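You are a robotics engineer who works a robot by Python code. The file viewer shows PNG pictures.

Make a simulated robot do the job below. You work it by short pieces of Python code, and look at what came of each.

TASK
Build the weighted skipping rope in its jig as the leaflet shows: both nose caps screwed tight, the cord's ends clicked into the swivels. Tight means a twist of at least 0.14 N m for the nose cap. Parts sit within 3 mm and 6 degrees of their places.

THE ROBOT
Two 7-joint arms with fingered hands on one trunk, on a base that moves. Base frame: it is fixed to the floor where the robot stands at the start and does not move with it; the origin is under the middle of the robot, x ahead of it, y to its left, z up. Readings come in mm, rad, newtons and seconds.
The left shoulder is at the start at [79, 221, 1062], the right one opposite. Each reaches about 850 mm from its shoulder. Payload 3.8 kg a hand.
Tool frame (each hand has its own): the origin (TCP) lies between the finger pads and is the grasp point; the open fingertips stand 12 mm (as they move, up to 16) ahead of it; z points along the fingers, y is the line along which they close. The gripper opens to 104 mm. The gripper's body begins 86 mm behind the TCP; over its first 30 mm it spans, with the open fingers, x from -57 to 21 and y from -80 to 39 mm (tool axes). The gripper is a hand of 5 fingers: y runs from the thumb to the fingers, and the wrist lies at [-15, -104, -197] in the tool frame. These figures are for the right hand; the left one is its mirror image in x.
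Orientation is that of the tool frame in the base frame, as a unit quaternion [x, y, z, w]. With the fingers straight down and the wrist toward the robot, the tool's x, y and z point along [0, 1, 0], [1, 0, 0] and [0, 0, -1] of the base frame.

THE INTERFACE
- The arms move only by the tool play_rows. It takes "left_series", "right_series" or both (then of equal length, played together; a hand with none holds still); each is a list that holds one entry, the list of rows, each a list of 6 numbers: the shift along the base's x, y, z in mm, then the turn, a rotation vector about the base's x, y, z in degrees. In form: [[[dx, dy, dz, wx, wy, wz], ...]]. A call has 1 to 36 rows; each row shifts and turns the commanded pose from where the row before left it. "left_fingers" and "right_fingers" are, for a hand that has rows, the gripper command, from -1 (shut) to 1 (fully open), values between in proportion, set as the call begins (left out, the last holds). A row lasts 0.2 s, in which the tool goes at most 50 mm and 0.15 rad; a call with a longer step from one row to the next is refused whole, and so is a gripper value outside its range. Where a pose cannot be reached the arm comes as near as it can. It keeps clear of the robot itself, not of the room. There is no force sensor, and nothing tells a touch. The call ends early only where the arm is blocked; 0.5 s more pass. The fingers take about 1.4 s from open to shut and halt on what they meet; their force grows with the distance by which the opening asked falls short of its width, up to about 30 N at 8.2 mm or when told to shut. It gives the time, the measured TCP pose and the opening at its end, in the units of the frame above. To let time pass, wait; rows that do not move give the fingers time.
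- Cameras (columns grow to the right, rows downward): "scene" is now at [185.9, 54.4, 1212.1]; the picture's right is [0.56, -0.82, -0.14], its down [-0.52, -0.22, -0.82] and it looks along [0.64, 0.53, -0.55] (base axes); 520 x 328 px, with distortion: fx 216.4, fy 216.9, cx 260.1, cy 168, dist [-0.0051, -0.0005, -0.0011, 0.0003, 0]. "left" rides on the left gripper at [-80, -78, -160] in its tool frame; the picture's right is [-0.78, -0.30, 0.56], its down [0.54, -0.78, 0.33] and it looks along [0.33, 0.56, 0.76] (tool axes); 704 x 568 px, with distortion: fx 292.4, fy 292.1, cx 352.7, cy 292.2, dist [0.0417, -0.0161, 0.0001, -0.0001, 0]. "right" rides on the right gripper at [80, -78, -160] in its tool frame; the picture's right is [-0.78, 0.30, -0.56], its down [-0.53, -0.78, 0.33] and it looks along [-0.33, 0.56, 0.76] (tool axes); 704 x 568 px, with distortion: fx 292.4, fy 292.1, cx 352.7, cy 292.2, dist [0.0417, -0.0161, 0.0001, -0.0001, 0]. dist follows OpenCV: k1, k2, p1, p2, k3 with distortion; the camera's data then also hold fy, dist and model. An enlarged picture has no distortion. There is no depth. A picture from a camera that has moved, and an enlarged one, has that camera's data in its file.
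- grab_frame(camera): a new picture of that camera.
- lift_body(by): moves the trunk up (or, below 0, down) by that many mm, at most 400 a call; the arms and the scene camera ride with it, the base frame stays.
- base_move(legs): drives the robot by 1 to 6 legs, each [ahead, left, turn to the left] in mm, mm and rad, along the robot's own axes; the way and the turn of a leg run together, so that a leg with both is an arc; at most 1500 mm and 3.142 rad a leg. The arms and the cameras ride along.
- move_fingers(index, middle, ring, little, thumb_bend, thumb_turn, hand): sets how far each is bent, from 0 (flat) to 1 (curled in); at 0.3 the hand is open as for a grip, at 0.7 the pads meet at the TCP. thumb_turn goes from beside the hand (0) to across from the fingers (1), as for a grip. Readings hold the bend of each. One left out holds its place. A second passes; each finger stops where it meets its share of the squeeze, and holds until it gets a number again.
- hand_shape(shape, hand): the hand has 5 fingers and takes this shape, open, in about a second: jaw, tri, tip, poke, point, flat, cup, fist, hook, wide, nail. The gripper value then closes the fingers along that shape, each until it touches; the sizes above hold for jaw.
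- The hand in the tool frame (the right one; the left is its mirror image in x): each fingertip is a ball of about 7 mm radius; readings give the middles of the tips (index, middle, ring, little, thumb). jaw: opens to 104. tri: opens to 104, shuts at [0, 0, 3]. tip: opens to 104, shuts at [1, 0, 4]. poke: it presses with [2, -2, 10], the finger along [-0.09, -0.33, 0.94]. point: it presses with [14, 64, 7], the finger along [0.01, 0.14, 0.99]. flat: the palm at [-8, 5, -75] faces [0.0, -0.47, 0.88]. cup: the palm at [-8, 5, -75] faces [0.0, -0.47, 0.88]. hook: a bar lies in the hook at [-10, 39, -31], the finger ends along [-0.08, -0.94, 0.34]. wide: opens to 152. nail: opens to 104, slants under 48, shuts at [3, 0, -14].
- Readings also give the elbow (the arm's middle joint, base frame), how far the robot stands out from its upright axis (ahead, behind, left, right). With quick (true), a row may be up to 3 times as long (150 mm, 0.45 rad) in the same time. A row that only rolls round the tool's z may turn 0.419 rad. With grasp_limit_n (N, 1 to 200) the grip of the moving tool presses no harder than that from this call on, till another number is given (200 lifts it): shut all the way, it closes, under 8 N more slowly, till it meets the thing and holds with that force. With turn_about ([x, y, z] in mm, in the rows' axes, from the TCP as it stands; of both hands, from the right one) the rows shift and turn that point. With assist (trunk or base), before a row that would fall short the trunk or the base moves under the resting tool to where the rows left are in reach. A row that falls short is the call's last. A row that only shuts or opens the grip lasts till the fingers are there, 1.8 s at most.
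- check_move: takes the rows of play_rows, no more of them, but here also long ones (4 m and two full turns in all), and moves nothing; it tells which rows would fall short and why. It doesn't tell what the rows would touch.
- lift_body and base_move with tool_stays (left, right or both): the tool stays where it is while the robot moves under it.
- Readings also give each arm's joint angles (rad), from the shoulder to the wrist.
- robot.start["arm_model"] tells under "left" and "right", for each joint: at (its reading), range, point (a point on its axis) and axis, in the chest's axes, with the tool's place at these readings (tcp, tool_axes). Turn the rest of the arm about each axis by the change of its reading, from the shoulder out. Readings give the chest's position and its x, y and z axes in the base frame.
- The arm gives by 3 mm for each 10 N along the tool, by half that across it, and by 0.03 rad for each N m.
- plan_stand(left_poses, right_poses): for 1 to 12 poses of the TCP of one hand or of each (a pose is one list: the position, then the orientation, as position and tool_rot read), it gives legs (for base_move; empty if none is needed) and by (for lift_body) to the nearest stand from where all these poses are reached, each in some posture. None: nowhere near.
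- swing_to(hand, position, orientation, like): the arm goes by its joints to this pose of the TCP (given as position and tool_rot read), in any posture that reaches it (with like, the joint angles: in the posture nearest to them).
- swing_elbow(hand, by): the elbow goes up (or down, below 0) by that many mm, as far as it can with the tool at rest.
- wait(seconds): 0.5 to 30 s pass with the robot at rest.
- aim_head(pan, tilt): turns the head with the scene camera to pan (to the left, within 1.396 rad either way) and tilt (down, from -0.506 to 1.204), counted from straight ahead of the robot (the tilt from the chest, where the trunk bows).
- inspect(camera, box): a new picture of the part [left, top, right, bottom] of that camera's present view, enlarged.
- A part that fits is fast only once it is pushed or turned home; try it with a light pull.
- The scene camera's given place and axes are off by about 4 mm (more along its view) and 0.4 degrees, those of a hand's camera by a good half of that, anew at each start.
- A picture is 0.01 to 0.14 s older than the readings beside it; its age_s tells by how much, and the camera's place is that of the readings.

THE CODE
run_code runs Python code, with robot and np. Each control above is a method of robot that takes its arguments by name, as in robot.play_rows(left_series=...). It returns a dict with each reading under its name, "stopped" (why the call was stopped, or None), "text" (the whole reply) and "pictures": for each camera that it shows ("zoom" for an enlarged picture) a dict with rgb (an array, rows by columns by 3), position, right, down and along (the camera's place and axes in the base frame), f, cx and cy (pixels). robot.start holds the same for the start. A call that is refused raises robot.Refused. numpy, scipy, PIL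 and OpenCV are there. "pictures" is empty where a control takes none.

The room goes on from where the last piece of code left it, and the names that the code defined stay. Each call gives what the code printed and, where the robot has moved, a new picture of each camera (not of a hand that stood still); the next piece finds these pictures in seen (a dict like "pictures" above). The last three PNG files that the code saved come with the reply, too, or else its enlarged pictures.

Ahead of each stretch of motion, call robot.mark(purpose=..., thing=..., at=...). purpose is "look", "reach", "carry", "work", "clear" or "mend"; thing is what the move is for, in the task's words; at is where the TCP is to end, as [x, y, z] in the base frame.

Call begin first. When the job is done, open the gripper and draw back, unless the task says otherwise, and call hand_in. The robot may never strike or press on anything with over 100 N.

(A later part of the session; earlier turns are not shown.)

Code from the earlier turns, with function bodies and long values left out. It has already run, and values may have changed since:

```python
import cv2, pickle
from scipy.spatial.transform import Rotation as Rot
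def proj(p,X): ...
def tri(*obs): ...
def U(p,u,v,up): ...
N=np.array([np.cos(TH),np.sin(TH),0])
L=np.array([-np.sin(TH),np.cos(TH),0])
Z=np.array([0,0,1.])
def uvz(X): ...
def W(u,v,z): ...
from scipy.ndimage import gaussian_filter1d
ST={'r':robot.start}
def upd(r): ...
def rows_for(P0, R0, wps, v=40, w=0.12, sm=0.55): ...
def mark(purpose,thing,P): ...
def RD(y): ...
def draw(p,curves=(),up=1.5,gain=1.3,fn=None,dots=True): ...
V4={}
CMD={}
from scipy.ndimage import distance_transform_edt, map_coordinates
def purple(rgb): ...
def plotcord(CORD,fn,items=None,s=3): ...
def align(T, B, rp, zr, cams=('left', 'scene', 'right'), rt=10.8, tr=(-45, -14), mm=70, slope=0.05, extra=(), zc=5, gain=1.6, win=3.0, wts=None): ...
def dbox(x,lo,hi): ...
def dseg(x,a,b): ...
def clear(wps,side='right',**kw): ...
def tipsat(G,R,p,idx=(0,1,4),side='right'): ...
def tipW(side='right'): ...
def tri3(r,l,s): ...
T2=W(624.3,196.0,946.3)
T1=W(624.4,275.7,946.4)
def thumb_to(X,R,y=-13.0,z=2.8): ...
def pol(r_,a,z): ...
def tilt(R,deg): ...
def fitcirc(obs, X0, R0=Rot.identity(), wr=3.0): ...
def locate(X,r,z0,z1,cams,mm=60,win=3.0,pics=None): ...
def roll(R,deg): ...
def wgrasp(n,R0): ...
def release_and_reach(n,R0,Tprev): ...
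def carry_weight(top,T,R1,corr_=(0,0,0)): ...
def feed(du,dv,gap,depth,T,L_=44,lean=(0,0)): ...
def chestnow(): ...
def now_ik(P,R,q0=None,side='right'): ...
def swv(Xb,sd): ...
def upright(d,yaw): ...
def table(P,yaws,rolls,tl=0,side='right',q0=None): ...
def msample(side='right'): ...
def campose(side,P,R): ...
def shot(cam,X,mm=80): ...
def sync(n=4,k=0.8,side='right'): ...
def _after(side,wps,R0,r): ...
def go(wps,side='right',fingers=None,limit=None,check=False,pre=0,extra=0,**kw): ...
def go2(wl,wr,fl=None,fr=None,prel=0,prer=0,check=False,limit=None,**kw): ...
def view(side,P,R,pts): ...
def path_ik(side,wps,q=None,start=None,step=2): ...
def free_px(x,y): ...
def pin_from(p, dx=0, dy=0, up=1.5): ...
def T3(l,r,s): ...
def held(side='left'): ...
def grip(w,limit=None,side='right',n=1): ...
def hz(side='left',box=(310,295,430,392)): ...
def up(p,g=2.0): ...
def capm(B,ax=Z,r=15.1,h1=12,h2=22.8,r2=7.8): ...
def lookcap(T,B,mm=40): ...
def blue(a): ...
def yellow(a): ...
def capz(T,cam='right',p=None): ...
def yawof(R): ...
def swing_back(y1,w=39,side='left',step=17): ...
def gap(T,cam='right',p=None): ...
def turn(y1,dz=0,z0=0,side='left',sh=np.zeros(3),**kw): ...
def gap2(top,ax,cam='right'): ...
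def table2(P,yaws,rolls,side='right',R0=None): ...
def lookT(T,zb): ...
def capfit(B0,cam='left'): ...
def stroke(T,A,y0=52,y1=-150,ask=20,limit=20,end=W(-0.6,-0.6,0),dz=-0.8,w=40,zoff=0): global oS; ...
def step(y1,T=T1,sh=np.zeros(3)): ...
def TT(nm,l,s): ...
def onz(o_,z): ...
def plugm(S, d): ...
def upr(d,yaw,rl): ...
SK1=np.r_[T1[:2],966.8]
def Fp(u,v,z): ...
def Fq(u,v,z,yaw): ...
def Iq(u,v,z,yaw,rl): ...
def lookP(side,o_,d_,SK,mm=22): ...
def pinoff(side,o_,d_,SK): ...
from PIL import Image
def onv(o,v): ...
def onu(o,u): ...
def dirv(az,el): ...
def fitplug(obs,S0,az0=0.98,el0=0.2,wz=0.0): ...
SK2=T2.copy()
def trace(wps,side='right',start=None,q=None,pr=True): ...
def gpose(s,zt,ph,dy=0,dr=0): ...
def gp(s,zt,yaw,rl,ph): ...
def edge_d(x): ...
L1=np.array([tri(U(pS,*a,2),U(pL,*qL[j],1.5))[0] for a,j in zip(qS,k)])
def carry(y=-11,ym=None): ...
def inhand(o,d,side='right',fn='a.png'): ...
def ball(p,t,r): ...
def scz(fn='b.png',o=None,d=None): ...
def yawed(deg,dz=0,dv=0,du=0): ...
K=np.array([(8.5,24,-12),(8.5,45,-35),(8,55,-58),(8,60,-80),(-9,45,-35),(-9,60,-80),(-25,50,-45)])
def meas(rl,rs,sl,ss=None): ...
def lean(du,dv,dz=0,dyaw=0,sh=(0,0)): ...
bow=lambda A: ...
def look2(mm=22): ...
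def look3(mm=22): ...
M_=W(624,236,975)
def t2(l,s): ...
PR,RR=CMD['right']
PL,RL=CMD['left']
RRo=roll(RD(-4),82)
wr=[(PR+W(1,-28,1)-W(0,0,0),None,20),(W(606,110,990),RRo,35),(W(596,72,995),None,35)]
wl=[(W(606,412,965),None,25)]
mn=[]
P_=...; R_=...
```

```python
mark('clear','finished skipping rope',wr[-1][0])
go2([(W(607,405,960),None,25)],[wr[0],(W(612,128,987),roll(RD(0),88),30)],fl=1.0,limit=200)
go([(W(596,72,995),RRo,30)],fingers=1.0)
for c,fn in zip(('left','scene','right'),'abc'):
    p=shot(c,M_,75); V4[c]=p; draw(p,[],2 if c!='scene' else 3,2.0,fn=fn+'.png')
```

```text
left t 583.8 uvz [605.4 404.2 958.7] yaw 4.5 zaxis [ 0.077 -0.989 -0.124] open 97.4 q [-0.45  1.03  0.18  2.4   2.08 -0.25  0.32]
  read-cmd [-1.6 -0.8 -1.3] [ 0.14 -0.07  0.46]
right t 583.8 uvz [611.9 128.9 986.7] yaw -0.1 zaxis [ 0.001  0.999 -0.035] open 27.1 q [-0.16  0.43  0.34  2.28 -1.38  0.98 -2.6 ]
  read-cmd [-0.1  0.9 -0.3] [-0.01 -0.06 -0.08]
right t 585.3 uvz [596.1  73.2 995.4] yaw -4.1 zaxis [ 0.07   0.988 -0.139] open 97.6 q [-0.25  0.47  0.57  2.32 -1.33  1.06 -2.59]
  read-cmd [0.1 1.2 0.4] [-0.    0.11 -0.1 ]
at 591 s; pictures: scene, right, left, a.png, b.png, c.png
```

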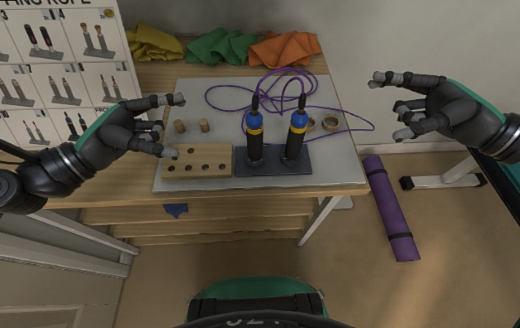

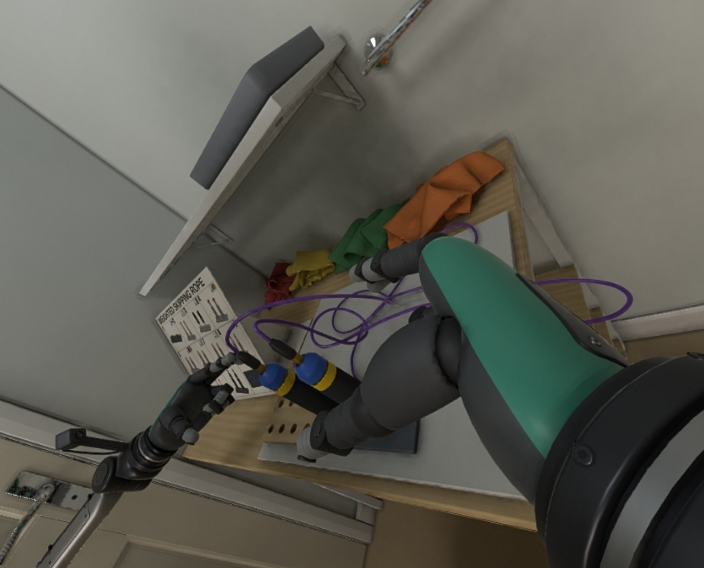

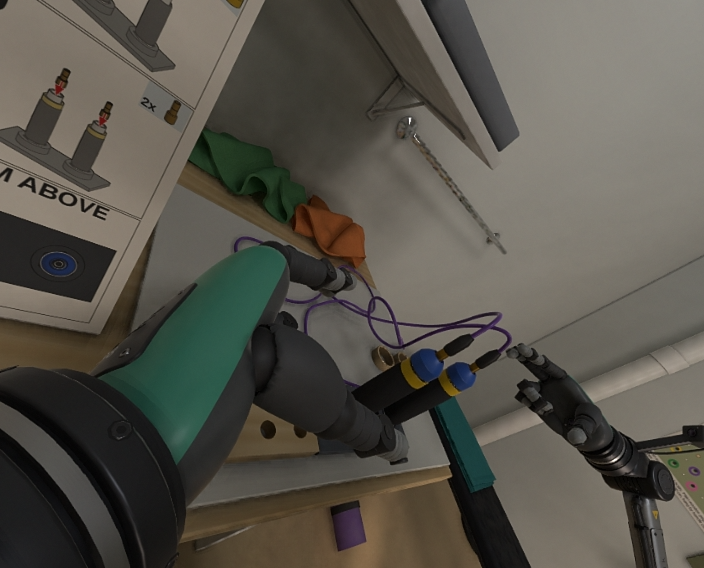

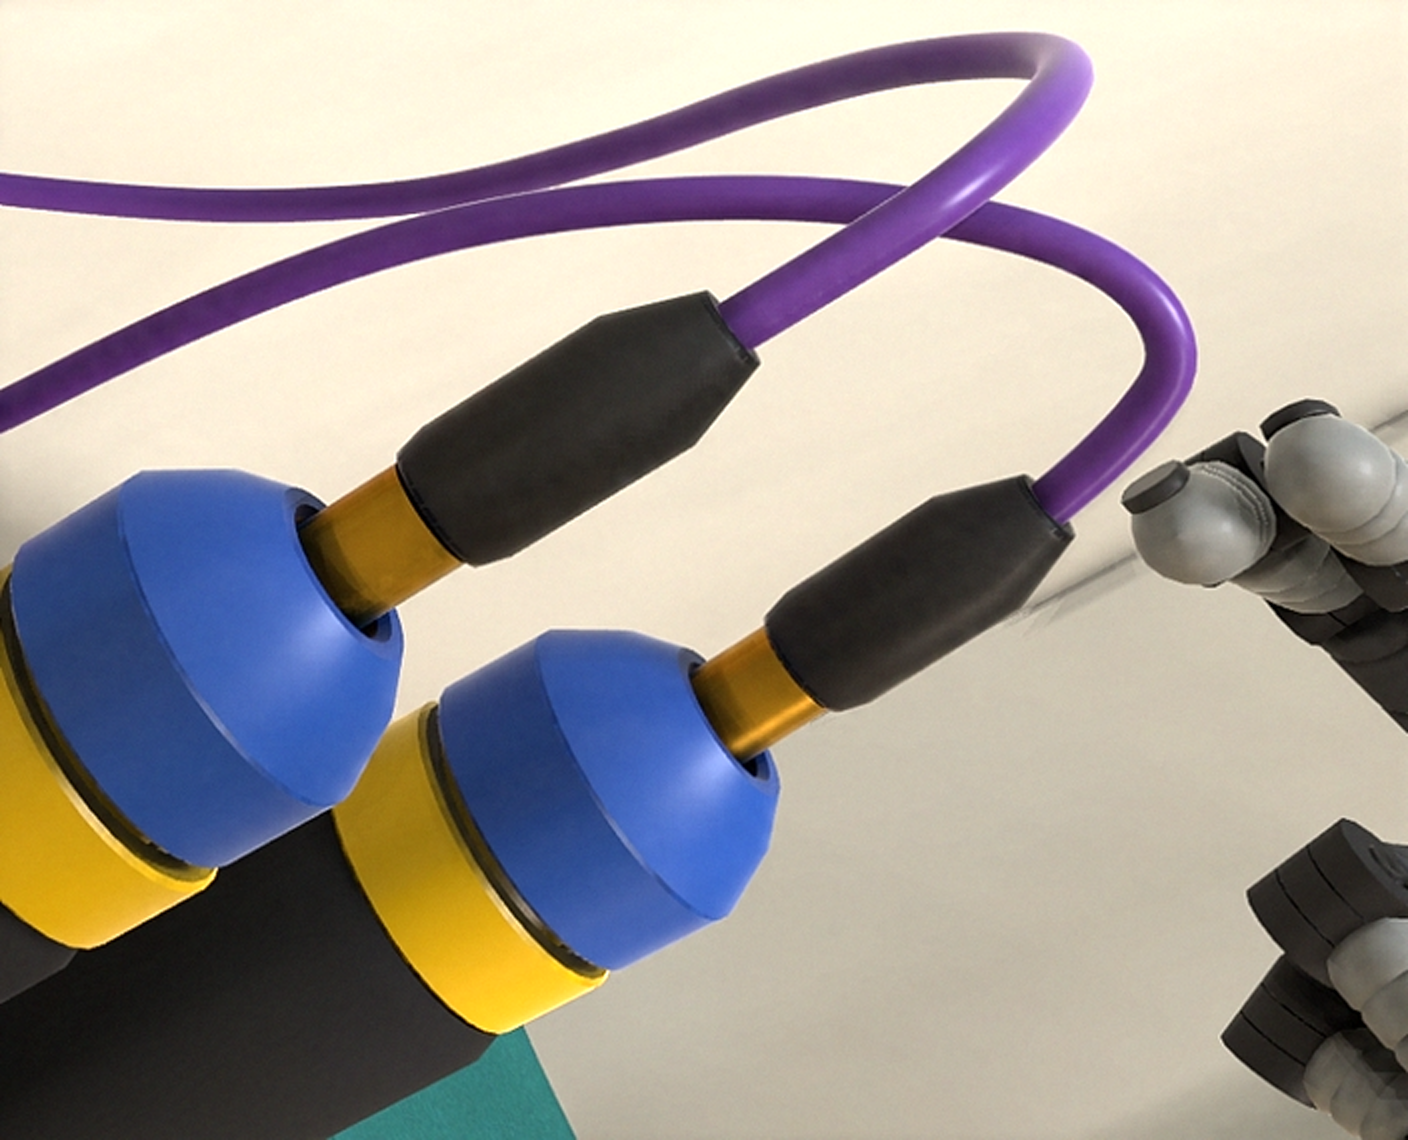

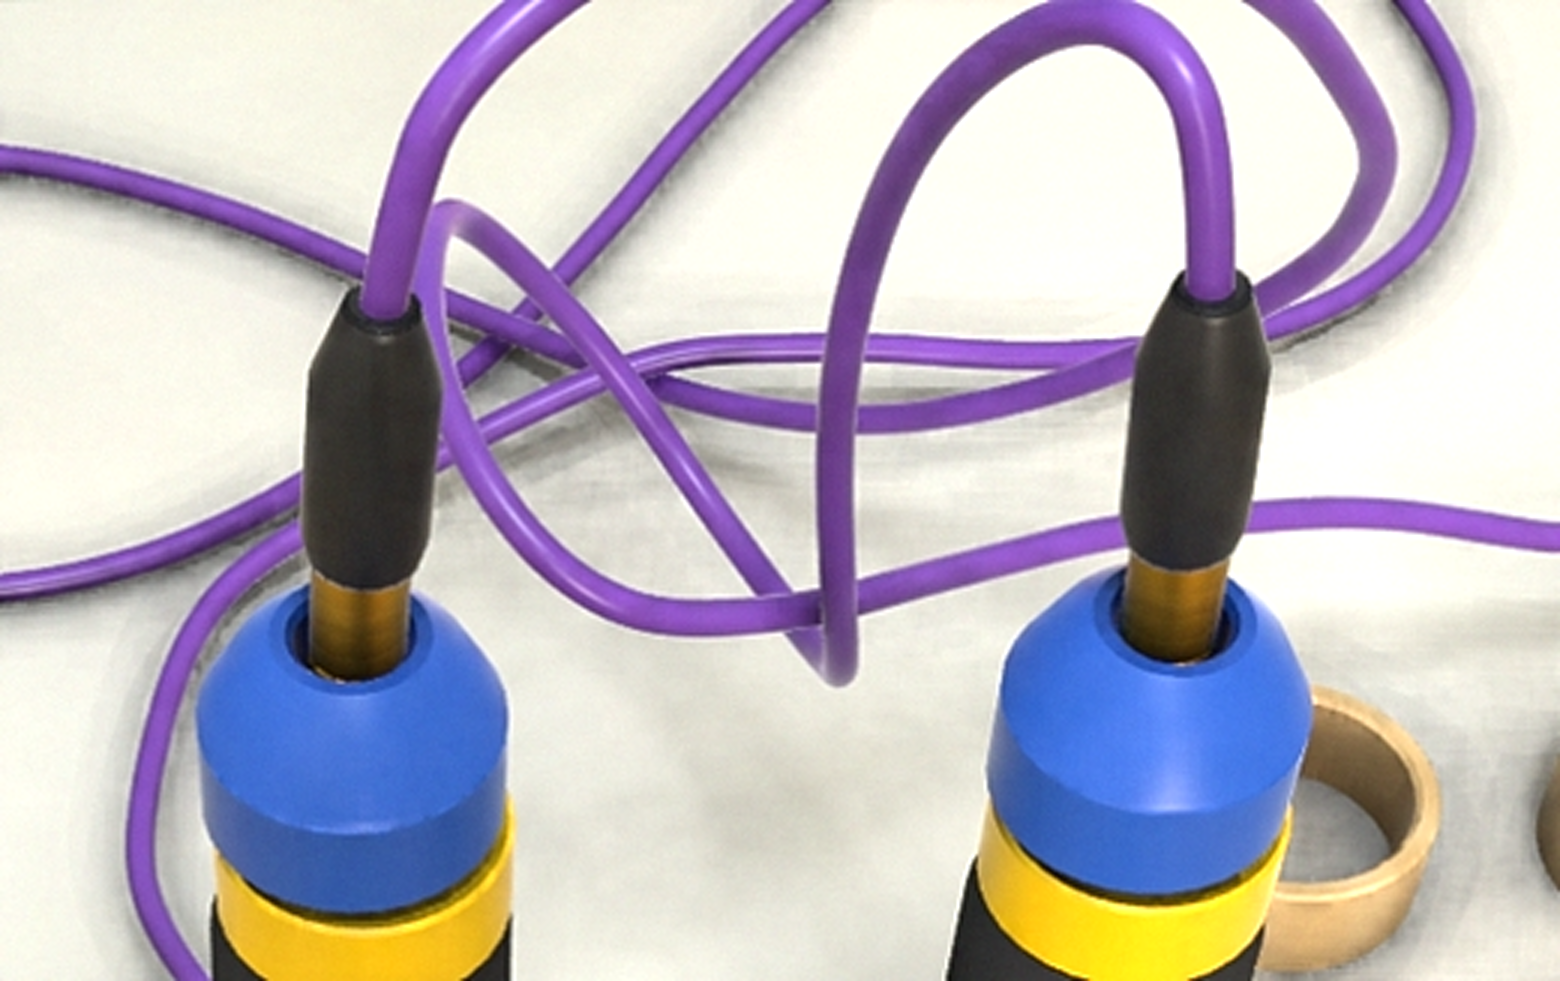

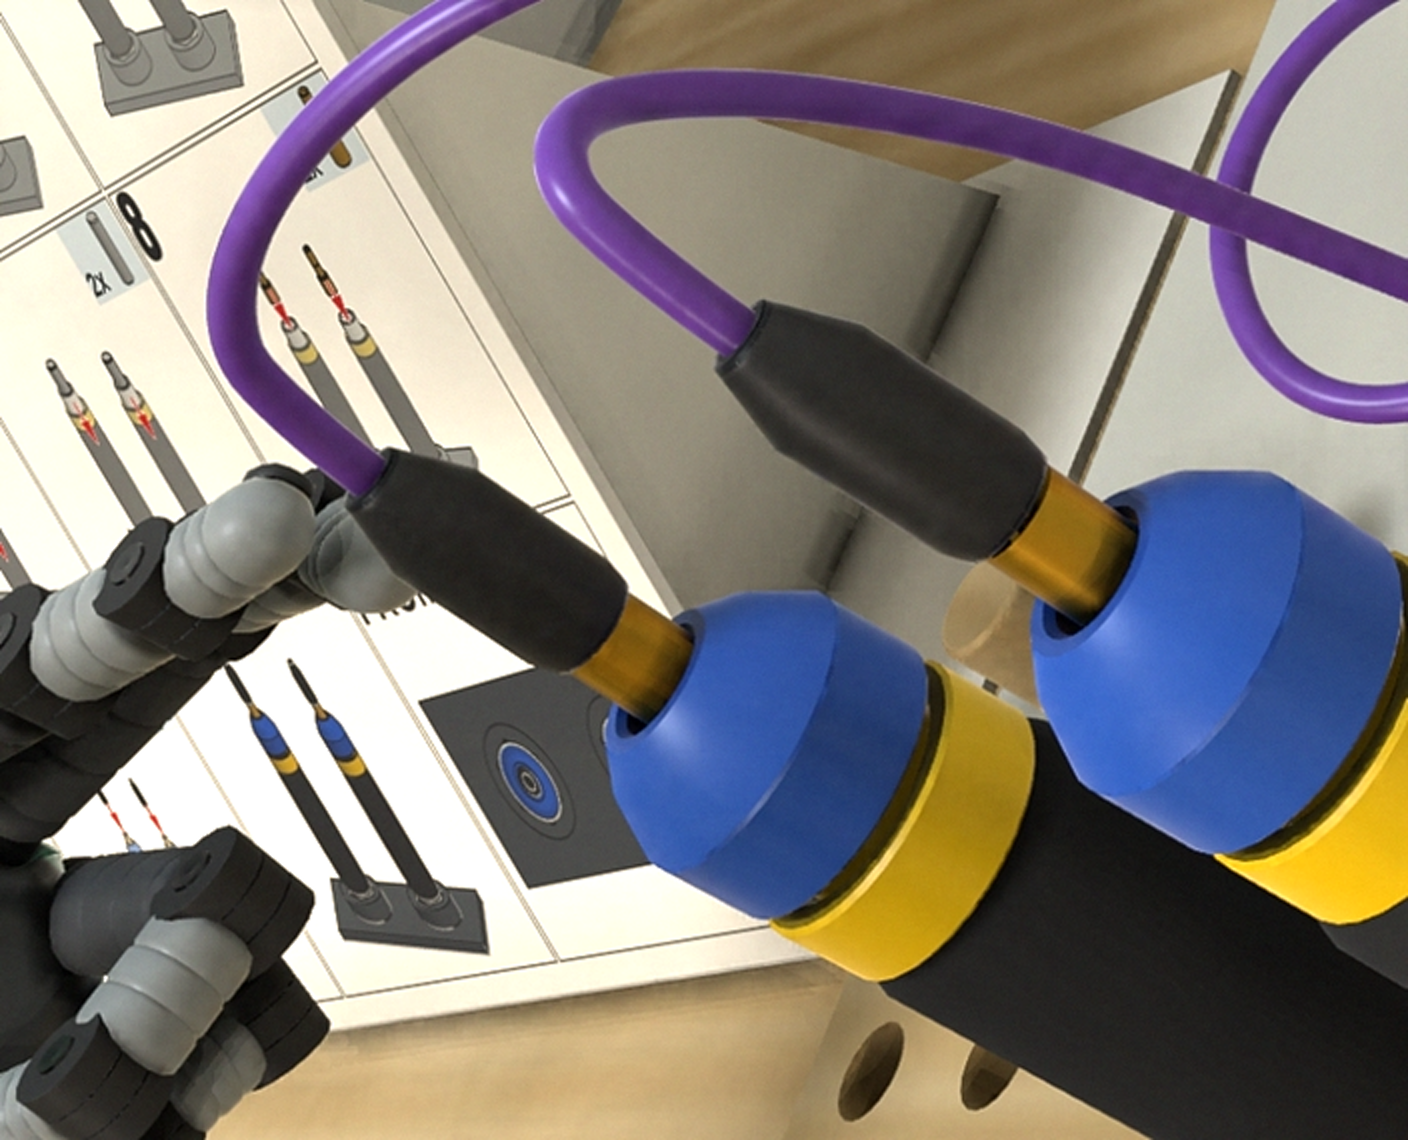

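```python
def mids(p,B,d,ss,rf,tol=1.6):
    out=[]; g=cv2.GaussianBlur(p['rgb'].astype(np.float32),(0,0),0.8)
    for s in ss:
        X=B+d*s; n=np.cross(d,X-p['position']); n/=np.linalg.norm(n); e=[]; st=[]
        for sg in (-1,1):
            t=sg*np.arange(rf(s)-tol,rf(s)+tol,0.03); uv=proj(p,X+t[:,None]*n)
            v=np.stack([map_coordinates(g[...,k],[uv[:,1],uv[:,0]],order=1) for k in range(3)],1)
            gr=np.linalg.norm(np.gradient(gaussian_filter1d(v,2,axis=0),axis=0),axis=1); k=gr.argmax(); e.append(t[k]); st.append(gr[k])
        if min(st)>0.8 and abs((e[1]-e[0])/2-rf(s))<0.7: out.append((s,X+n*(e[0]+e[1])/2,n))
    return out
def axisfit(B,d,ss,rf,cams,tol=1.6):
    for it in range(3):
        A=[];b=[];cnt=[]
        for ci,p in enumerate(cams):
            m=mids(p,B,d,ss,rf,tol); cnt.append(len(m))
            for s,X,n in m:
                row=np.zeros(4+len(cams)); row[:4]=[n@N,n@L,s*(n@N),s*(n@L)]; row[4+ci]=1; A.append(row); b.append(n@(X-B-d*s))
        for ci in range(len(cams)): row=np.zeros(4+len(cams)); row[4+ci]=0.7; A.append(row); b.append(0)
        A=np.array(A);b=np.array(b); w=np.ones(len(b))
        for k in range(6):
            x=np.linalg.lstsq(A*w[:,None],b*w,rcond=None)[0]; e=A@x-b; w=1/np.sqrt(1+(e/0.1)**2); w[-len(cams):]=1
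        B=B+x[0]*N+x[1]*L; d=d+x[2]*N+x[3]*L; d/=np.linalg.norm(d)
    lu,lv=np.degrees(np.arctan2(d@N,d[2])),np.degrees(np.arctan2(d@L,d[2]))
    print(uvz(B),'lean u %.2f v %.2f total %.2f'%(lu,lv,np.hypot(lu,lv)),cnt,'med res %.2f'%np.median(np.abs(e))); return B,d
rpl=lambda s: 6. if s<=20.3 else 6-(s-20.3)*2.7/7.9
def plugs():
    for n,B,d in (('plug1',W(626,275.2,967.9),N*0.05-L*0.07+Z),('plug2',W(624.8,197.4,967.9),N*0.05+L*0.07+Z)):
        cams=[shot(c,B+[0,0,14],20) for c in ('left','scene','right')]; print(n,end=' '); axisfit(B,d/np.linalg.norm(d),np.arange(4,27,0.5),rpl,cams,2.0)
plugs()
for n,T in (('handle1',T1),('handle2',T2)):
    B=T.copy(); B[2]=850; cams=[shot(c,B+[0,0,35],110) for c in ('left','scene','right')]; print(n,end=' '); axisfit(B,Z.copy()*1.,np.arange(0,68,2.),lambda s:16.,cams,3)
p=shot('scene',W(720,220,860),300); draw(p,[],2.5,1.6,fn='a.png')
p=shot('scene',W(624,236,835),110); draw(p,[],2.5,3,fn='b.png');
```

```text
plug1 [627.  274.6 967.9] lean u 2.98 v -3.73 total 4.77 [46, 45, 43] med res 0.02
plug2 [626.  196.5 967.9] lean u 2.99 v 4.37 total 5.29 [46, 46, 46] med res 0.02
handle1 [625.  275.7 850. ] lean u -0.02 v 0.10 total 0.10 [26, 33, 3] med res 0.02
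handle2 [624.5 195.4 850. ] lean u -0.06 v 0.09 total 0.10 [3, 32, 16] med res 0.03
at 608 s; pictures: a.png, b.png
```

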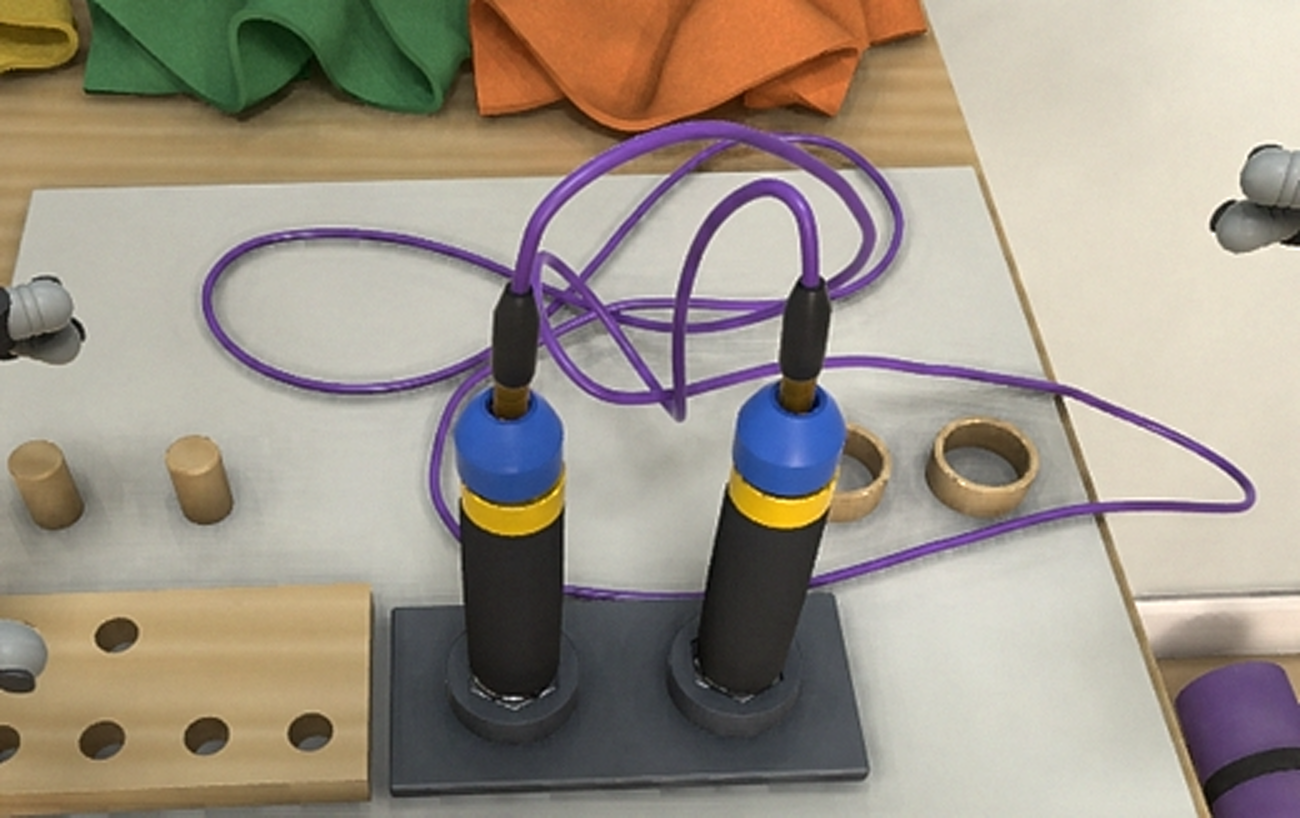

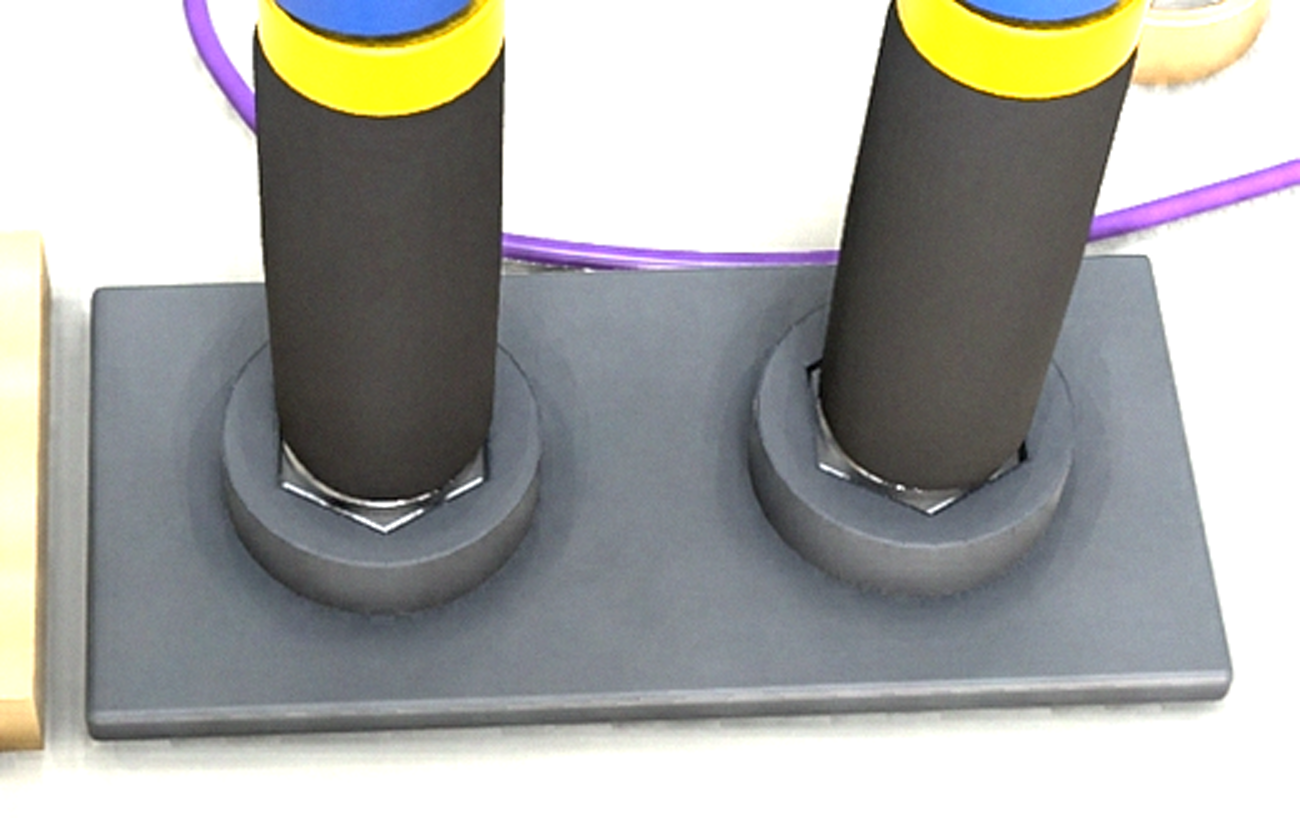

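```python
p0=shot('scene',W(720,200,860),330)
upd(robot.wait(seconds=15))
p1=shot('scene',W(720,200,860),330)
m0,m1=purple(p0['rgb']),purple(p1['rgb']); im=(p1['rgb']*1.3).clip(0,255).astype(np.uint8); im[m0&~m1]=(255,0,0); im[m1&~m0]=(0,255,0)
Image.fromarray(cv2.resize(im,None,fx=2.5,fy=2.5,interpolation=cv2.INTER_CUBIC)).save('a.png')
plugs()
for n,B,d in (('swivel1',W(626,275.2,960),N*0.05-L*0.07+Z),('swivel2',W(625.2,196.2,960),N*0.05+L*0.07+Z)):
    cams=[shot(c,B+[0,0,4],20) for c in ('left','scene','right')]; print(n,end=' '); axisfit(B,d/np.linalg.norm(d),np.arange(0.5,6.5,0.2),lambda s:4.6,cams,1.8)
print(ST['r']['time'])
```

```text
plug1 [627.  274.6 967.9] lean u 2.99 v -3.73 total 4.78 [46, 45, 44] med res 0.02
plug2 [626.  196.5 967.9] lean u 2.98 v 4.35 total 5.27 [46, 46, 46] med res 0.02
swivel1 [626.6 275.1 960. ] lean u 3.26 v -4.17 total 5.29 [26, 21, 30] med res 0.02
swivel2 [625.6 196.1 960. ] lean u 3.63 v 1.54 total 3.94 [28, 20, 30] med res 0.04
626.1
at 641 s; pictures: scene, a.png
```

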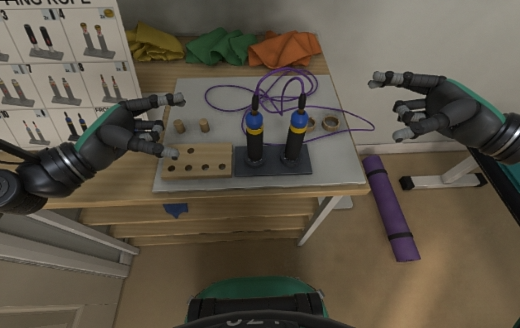

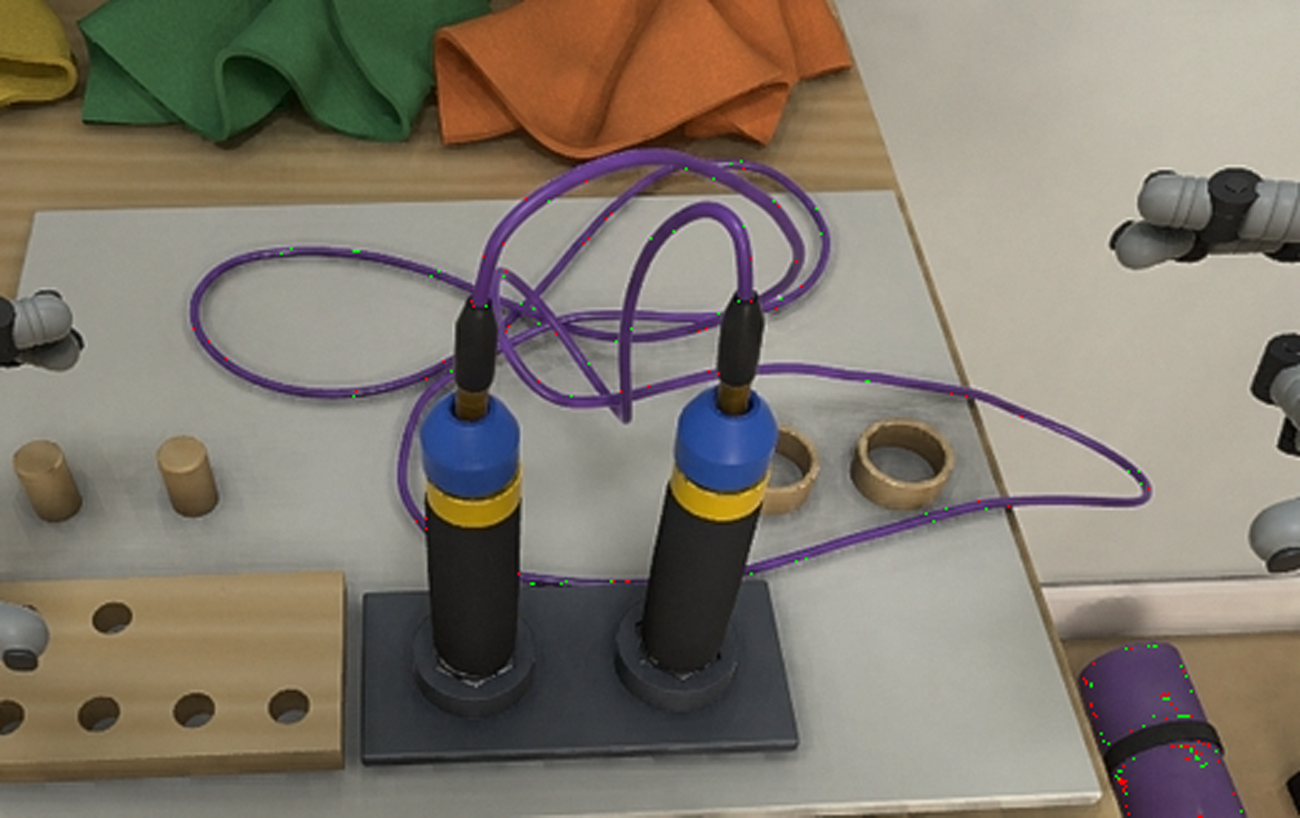

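```python
for n,T in (('T1',T1),('T2',T2)):
    for c in ('left','right'): print(n,c,gap(T,c))
```

```text
T1 left [13.6, 13.8, 13.85, 14.05, 14.25, 14.4, 14.45]
T1 right [15.2, 15.15, 15.1, 15.05, 15.0, 14.9, 15.0]
T2 left [-14.55, 14.0, 13.9, 13.85, 13.95, 14.05, 14.3]
T2 right [14.7, 14.8, 14.9, 15.05, 15.15, 15.25, 15.45]
at 647 s; pictures: c.png
```

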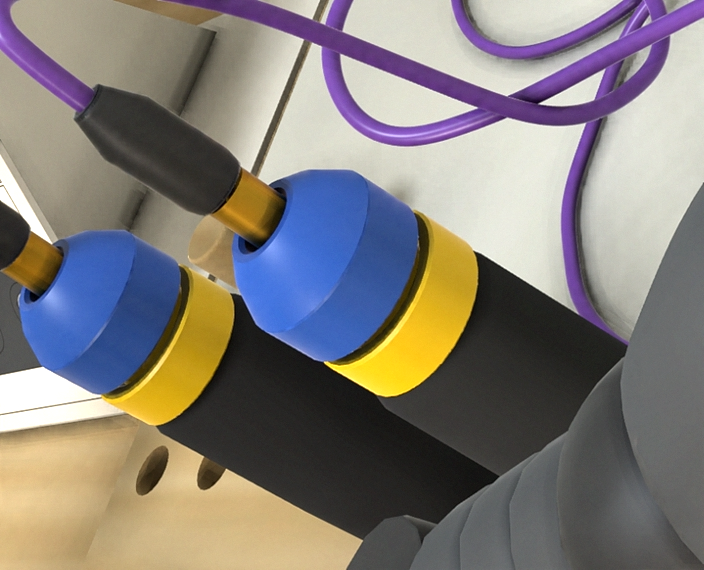

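Request:
hand_in()

```text
Handed in.
```

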